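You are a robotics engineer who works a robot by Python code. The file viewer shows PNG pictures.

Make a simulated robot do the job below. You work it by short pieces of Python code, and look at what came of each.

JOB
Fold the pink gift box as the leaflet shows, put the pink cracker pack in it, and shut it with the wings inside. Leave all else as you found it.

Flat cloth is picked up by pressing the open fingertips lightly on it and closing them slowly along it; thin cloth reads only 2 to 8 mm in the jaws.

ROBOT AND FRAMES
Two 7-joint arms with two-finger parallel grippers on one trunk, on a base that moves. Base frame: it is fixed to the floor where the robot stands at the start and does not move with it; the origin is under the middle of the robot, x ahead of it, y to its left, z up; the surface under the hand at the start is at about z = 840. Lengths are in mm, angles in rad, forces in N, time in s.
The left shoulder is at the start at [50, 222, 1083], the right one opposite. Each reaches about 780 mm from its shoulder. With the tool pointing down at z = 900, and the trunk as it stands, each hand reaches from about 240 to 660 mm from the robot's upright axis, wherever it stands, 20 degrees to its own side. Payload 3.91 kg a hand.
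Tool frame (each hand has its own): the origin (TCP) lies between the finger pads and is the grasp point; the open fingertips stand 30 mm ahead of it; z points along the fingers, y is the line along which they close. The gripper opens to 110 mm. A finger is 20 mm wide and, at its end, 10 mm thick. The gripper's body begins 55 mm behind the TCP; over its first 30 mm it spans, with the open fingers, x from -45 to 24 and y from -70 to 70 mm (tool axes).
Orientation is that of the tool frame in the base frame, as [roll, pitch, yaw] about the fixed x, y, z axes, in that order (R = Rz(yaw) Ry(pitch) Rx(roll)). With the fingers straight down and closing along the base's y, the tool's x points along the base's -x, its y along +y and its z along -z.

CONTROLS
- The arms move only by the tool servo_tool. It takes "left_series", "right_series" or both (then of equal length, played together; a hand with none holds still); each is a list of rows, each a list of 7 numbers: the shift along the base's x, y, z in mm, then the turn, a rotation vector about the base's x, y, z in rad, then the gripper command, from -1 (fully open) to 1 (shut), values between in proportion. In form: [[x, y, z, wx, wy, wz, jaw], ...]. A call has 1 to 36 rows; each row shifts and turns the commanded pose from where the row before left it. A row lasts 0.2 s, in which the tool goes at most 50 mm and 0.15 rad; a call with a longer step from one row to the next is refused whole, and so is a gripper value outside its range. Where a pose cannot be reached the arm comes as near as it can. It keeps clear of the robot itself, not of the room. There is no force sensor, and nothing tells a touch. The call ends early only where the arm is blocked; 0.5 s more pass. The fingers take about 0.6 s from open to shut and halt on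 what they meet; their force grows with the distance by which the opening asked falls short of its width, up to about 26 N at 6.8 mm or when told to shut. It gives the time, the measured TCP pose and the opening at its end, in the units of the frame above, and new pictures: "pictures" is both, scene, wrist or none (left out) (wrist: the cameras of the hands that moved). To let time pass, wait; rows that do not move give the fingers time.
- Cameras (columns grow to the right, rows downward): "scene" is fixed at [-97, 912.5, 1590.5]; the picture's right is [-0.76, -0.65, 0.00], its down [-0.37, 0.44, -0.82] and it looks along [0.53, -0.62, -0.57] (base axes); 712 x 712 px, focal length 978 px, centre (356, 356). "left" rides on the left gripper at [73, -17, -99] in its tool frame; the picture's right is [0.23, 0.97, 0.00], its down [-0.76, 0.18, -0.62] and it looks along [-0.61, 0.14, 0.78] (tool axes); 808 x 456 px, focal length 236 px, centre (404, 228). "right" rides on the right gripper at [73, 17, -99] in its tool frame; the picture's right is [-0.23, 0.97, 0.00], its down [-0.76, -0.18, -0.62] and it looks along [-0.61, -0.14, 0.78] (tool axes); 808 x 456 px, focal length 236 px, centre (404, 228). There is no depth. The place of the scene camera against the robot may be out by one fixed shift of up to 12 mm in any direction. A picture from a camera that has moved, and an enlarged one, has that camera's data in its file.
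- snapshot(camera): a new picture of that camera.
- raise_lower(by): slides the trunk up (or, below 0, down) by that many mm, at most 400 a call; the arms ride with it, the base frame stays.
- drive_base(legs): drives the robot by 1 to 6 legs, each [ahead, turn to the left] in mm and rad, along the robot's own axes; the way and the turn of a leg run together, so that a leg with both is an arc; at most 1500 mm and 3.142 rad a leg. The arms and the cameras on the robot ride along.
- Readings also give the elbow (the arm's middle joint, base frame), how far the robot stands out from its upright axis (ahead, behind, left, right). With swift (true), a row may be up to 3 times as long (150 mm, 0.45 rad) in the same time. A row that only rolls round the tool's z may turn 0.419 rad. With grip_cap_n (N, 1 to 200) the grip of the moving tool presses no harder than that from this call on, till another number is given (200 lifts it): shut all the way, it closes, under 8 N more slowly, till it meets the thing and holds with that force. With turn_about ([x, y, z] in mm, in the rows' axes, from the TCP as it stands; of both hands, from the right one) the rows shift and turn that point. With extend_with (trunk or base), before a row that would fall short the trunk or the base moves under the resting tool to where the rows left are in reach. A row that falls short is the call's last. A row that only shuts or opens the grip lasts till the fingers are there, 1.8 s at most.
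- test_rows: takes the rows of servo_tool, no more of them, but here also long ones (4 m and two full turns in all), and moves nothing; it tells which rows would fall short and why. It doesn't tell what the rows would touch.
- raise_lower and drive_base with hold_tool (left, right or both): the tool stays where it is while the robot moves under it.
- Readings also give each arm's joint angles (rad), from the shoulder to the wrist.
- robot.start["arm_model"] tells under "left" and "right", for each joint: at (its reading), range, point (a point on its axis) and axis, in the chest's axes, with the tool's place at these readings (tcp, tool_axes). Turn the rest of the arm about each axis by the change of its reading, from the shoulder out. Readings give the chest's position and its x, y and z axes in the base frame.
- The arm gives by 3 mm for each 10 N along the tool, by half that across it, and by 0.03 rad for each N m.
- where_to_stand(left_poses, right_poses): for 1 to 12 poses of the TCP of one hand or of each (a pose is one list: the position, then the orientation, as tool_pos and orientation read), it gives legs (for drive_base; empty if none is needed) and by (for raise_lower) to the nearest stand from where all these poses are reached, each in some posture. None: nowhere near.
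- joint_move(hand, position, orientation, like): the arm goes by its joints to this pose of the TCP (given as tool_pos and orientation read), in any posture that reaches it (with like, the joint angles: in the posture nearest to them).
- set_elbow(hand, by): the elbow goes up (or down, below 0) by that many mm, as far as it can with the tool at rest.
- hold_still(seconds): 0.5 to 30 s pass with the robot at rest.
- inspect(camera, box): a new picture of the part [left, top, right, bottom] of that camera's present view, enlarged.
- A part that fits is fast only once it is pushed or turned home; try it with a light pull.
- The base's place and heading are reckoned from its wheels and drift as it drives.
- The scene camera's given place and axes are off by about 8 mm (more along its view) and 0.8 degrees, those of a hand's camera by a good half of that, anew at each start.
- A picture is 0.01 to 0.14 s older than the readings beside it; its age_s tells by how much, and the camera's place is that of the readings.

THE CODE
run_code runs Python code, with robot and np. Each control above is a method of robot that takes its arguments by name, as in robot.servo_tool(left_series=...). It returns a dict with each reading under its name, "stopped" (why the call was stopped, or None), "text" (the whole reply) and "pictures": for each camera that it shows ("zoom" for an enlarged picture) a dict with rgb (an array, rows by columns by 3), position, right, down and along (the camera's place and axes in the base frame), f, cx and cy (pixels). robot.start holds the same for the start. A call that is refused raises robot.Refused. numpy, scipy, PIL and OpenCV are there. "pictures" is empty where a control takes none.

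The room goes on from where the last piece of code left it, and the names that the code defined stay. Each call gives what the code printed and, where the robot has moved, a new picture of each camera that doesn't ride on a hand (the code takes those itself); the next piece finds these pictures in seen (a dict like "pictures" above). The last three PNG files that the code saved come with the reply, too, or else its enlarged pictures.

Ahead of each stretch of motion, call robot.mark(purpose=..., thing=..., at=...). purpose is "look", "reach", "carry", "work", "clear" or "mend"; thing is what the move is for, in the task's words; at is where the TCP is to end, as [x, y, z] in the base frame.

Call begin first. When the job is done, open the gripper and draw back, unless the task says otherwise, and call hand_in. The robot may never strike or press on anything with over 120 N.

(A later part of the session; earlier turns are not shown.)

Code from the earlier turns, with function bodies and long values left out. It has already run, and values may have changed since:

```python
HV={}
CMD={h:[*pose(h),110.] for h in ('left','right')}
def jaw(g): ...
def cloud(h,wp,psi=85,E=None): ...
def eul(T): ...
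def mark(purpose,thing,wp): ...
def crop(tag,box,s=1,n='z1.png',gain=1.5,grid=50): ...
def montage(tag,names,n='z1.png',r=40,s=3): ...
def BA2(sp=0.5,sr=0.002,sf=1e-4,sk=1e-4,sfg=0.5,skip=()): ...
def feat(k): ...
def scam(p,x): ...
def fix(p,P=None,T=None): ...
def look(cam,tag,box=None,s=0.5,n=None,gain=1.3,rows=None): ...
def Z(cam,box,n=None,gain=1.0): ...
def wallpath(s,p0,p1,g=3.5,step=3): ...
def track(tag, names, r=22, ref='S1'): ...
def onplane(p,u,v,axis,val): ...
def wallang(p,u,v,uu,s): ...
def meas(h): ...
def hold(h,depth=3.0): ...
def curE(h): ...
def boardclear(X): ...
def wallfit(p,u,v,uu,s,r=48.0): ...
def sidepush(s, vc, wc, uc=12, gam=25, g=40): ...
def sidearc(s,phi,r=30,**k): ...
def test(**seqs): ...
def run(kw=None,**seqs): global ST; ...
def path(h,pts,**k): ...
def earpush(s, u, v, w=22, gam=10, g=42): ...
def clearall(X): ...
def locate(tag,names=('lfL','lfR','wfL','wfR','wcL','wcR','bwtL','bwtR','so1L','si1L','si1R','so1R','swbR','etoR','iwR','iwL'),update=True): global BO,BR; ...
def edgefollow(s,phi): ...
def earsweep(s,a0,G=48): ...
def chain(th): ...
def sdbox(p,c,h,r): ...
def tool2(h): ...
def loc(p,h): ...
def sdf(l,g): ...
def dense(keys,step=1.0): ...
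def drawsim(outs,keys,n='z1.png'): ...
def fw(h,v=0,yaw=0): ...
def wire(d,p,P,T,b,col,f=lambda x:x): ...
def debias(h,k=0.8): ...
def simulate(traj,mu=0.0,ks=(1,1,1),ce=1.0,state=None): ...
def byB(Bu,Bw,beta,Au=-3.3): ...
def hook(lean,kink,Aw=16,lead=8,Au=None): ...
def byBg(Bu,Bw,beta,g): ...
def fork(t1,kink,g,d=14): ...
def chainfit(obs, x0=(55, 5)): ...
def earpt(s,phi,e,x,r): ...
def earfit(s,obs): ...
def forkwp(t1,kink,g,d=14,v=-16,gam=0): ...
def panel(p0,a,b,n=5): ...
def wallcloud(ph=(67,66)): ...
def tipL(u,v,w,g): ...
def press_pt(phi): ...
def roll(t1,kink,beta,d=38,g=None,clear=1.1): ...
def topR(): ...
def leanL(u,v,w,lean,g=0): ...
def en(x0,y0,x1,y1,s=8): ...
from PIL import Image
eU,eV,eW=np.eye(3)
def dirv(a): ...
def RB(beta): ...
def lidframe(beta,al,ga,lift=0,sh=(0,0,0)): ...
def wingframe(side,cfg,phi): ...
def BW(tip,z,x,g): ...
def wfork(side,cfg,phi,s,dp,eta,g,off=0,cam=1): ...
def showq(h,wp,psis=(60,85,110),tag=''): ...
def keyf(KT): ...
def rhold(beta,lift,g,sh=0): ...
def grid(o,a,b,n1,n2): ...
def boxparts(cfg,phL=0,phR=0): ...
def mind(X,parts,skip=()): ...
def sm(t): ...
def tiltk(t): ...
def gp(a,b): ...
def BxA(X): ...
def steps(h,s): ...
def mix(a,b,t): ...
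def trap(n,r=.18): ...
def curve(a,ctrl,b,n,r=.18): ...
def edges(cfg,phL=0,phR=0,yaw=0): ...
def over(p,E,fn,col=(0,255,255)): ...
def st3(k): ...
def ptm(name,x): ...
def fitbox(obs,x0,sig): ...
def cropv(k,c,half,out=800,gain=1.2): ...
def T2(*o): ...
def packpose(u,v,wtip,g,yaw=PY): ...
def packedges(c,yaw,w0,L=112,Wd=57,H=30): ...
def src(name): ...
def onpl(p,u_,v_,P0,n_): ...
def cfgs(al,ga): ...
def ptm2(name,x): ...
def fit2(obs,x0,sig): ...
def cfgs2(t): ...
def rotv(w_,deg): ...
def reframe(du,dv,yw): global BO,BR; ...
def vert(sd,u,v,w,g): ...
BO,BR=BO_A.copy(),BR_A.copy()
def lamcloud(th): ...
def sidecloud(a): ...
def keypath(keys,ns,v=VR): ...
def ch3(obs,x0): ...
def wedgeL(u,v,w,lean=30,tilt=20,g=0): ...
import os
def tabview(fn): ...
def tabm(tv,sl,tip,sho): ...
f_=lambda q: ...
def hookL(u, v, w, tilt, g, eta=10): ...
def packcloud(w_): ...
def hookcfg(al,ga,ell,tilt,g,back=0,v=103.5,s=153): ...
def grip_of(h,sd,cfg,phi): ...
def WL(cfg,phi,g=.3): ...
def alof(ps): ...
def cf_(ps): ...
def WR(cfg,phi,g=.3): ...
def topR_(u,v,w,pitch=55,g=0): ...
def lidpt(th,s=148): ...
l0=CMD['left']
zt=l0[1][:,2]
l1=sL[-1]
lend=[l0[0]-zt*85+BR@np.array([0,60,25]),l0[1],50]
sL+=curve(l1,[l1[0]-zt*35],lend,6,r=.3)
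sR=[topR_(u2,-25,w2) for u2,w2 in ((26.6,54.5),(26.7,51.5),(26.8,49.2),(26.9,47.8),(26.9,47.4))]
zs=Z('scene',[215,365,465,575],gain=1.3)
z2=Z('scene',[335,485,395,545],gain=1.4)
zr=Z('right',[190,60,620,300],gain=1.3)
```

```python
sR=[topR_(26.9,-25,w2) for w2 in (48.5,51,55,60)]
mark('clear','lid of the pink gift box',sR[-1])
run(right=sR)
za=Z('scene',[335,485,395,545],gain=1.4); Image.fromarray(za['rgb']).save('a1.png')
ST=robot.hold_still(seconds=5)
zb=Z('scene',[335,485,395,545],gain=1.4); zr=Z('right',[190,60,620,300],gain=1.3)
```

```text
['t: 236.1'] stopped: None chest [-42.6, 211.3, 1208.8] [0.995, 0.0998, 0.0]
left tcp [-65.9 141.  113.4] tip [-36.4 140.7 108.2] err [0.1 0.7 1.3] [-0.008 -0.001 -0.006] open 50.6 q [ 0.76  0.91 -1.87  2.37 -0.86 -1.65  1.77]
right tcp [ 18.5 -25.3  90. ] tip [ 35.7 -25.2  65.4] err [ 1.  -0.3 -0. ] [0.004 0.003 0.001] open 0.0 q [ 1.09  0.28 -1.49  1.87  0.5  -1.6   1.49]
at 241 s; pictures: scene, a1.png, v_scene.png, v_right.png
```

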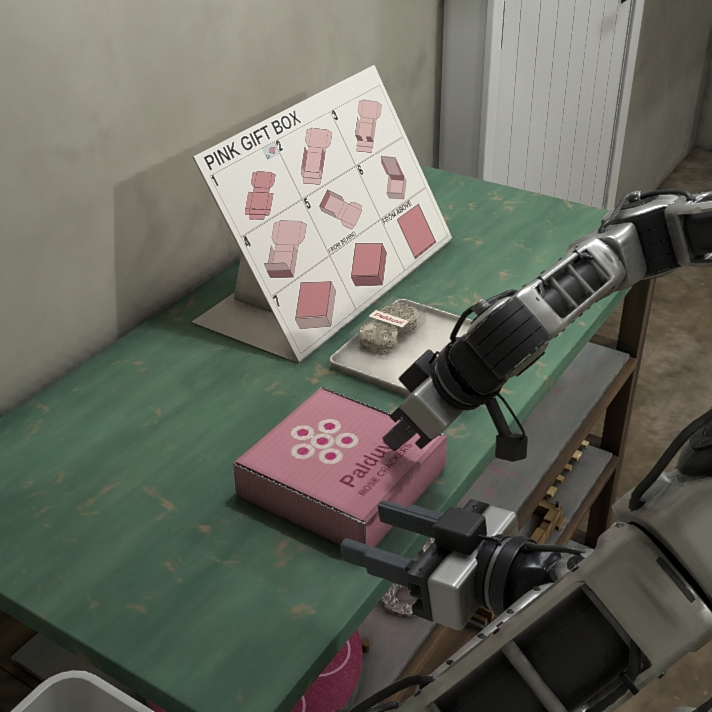

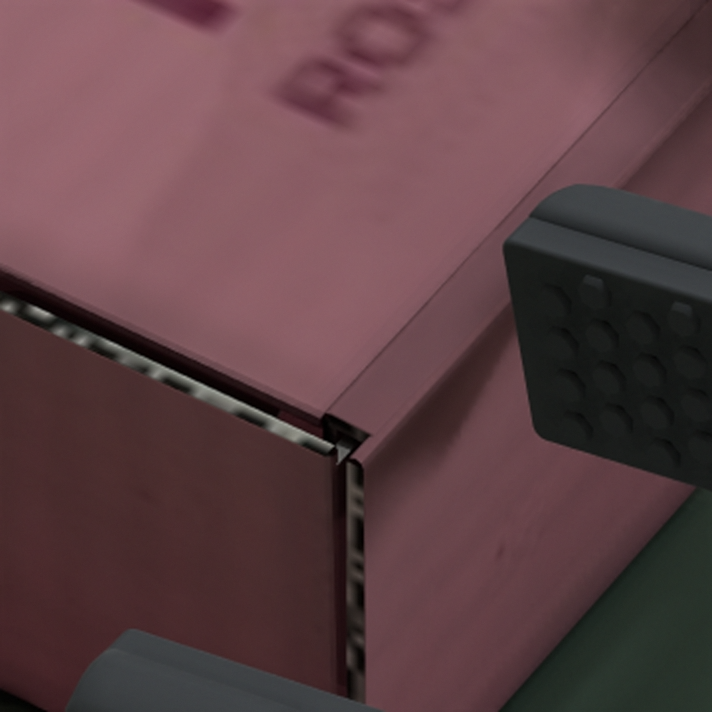

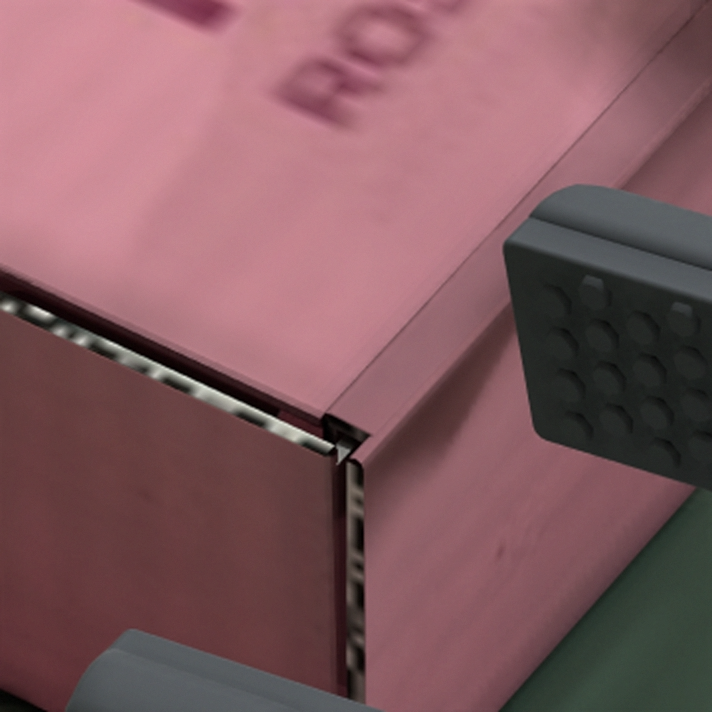

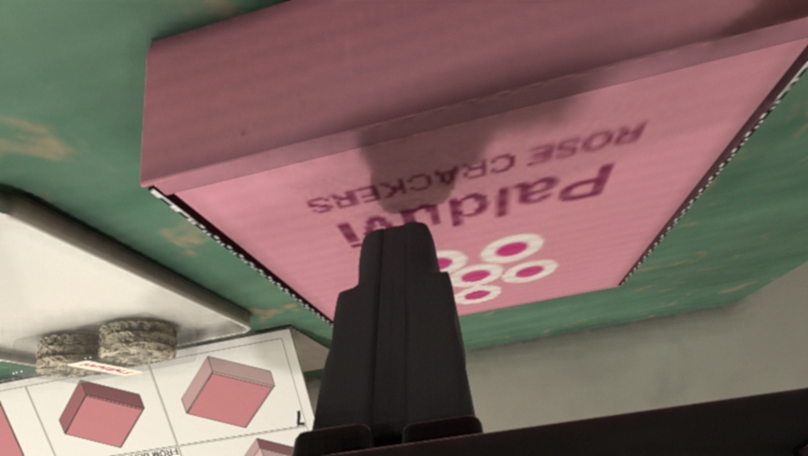

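```python
rend=topR_(-10,-110,185,55,110); l0=CMD['left']; lend=[l0[0]+BR@np.array([0,45,65]),l0[1],110]
sR=curve(CMD['right'],[CMD['right'][0]+np.array([0,0,70])],rend,8,r=.3); sL=curve(l0,[],lend,8,r=.3)
print(steps('right',sR),min(gp(cloud('left',l),cloud('right',r)) for l,r in zip(sL,sR))); test(left=sL,right=sR)
mark('clear','pink gift box',rend)
run(left=sL,right=sR)
ST=robot.hold_still(seconds=8)
zs=Z('scene',[215,280,535,600],gain=1.2); Image.fromarray(zs['rgb']).save('a1.png')
zr=Z('right',[200,40,680,310],gain=1.3)
# first and last view of the things that had to stay
a=Image.fromarray(HV['S1']['rgb']).crop((760,240,2160,1700)).resize((700,730)); b=Image.fromarray(robot.snapshot(camera='scene')['pictures']['scene']['rgb']).crop((190,60,540,425)).resize((700,730))
im=Image.new('RGB',(1400,730)); im.paste(a,(0,0)); im.paste(b,(700,0)); im.save('a2.png'); os.remove('v_scene.png')
```

```text
(28.9, 0.0) 72
left hand would fall short: row 5, 6, 7, 8 (row 5: joint 4 at its end (1 is at the shoulder); short by 6.0 mm and 0.0 rad; the last pose is in reach with the trunk moved by -350.0 mm; with extend_with the robot looks for a place from which the rows are in reach)
['t: 242.5', 'left hand out of reach, approached as far as the arm can: row 5 (row 5: joint 4 at its end (1 is at the shoulder); short by 6.0 mm and 0.0 rad)'] stopped: None chest [-42.8, 211.0, 1210.9] [0.995, 0.0998, -0.0001]
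left tcp [-66.3 167.3 150.6] tip [-36.7 167.1 145.6] err [ -0.3 -18.  -26.5] [-0.002 -0.006 -0.002] open 89.0 q [ 0.8   1.06 -1.84  2.51 -0.82 -1.59  1.74]
right tcp [  4.8 -62.8 175.3] tip [ 22.  -62.7 150.7] err [ 24.3  47.2 -39.7] [0.003 0.001 0.004] open 73.3 q [ 1.19  0.39 -1.34  2.09  0.67 -1.78  1.45]
at 250 s; pictures: scene, a1.png, v_right.png, a2.png
```

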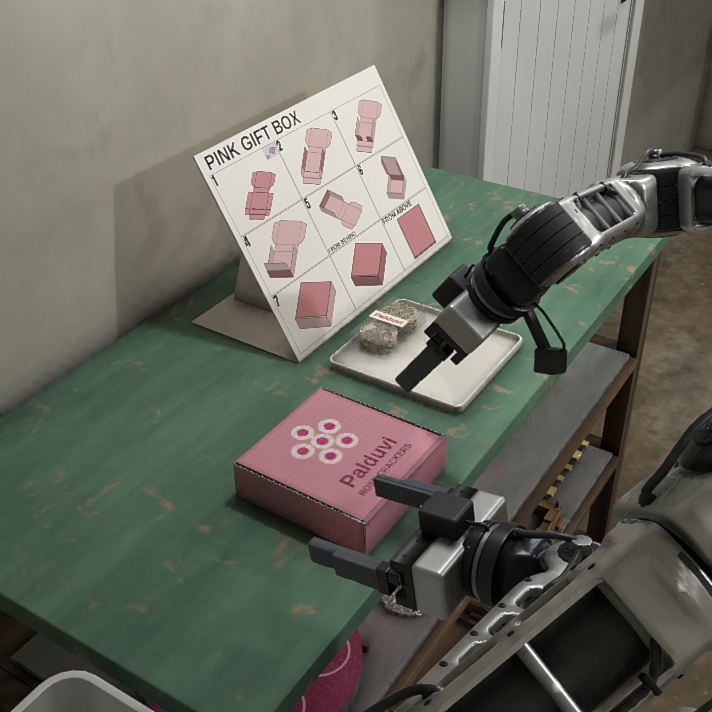

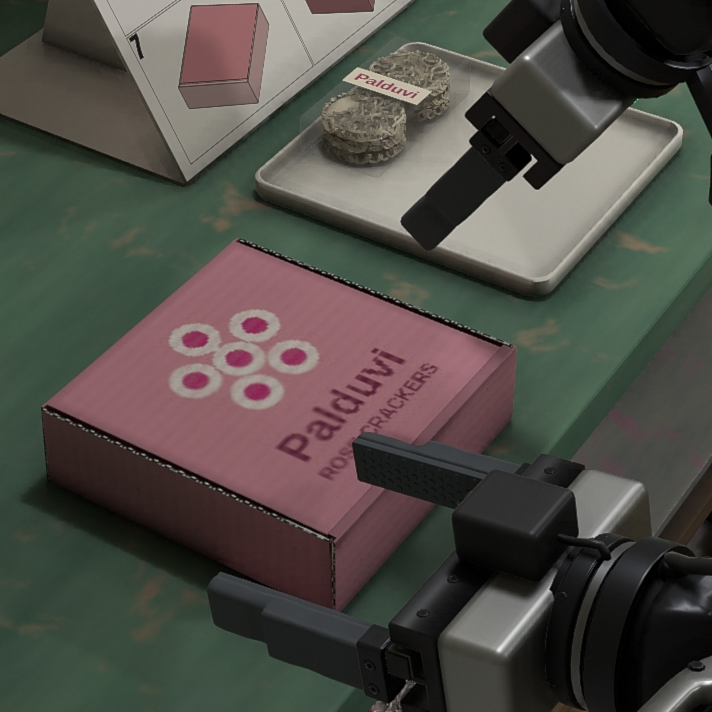

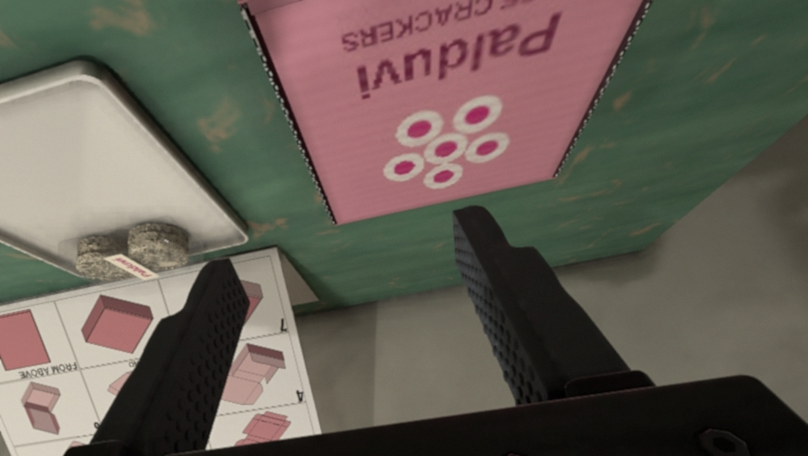

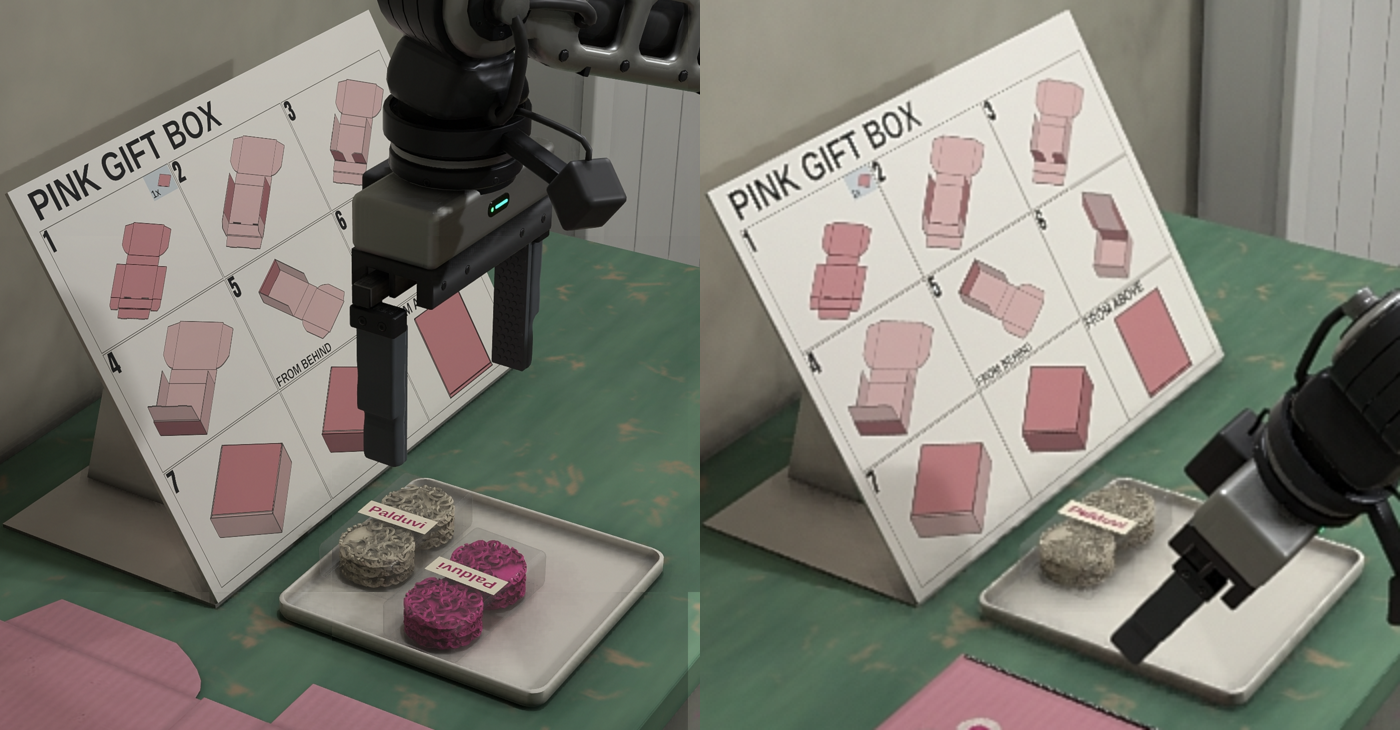

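Request:
hand_in()

```text
Handed in.
```

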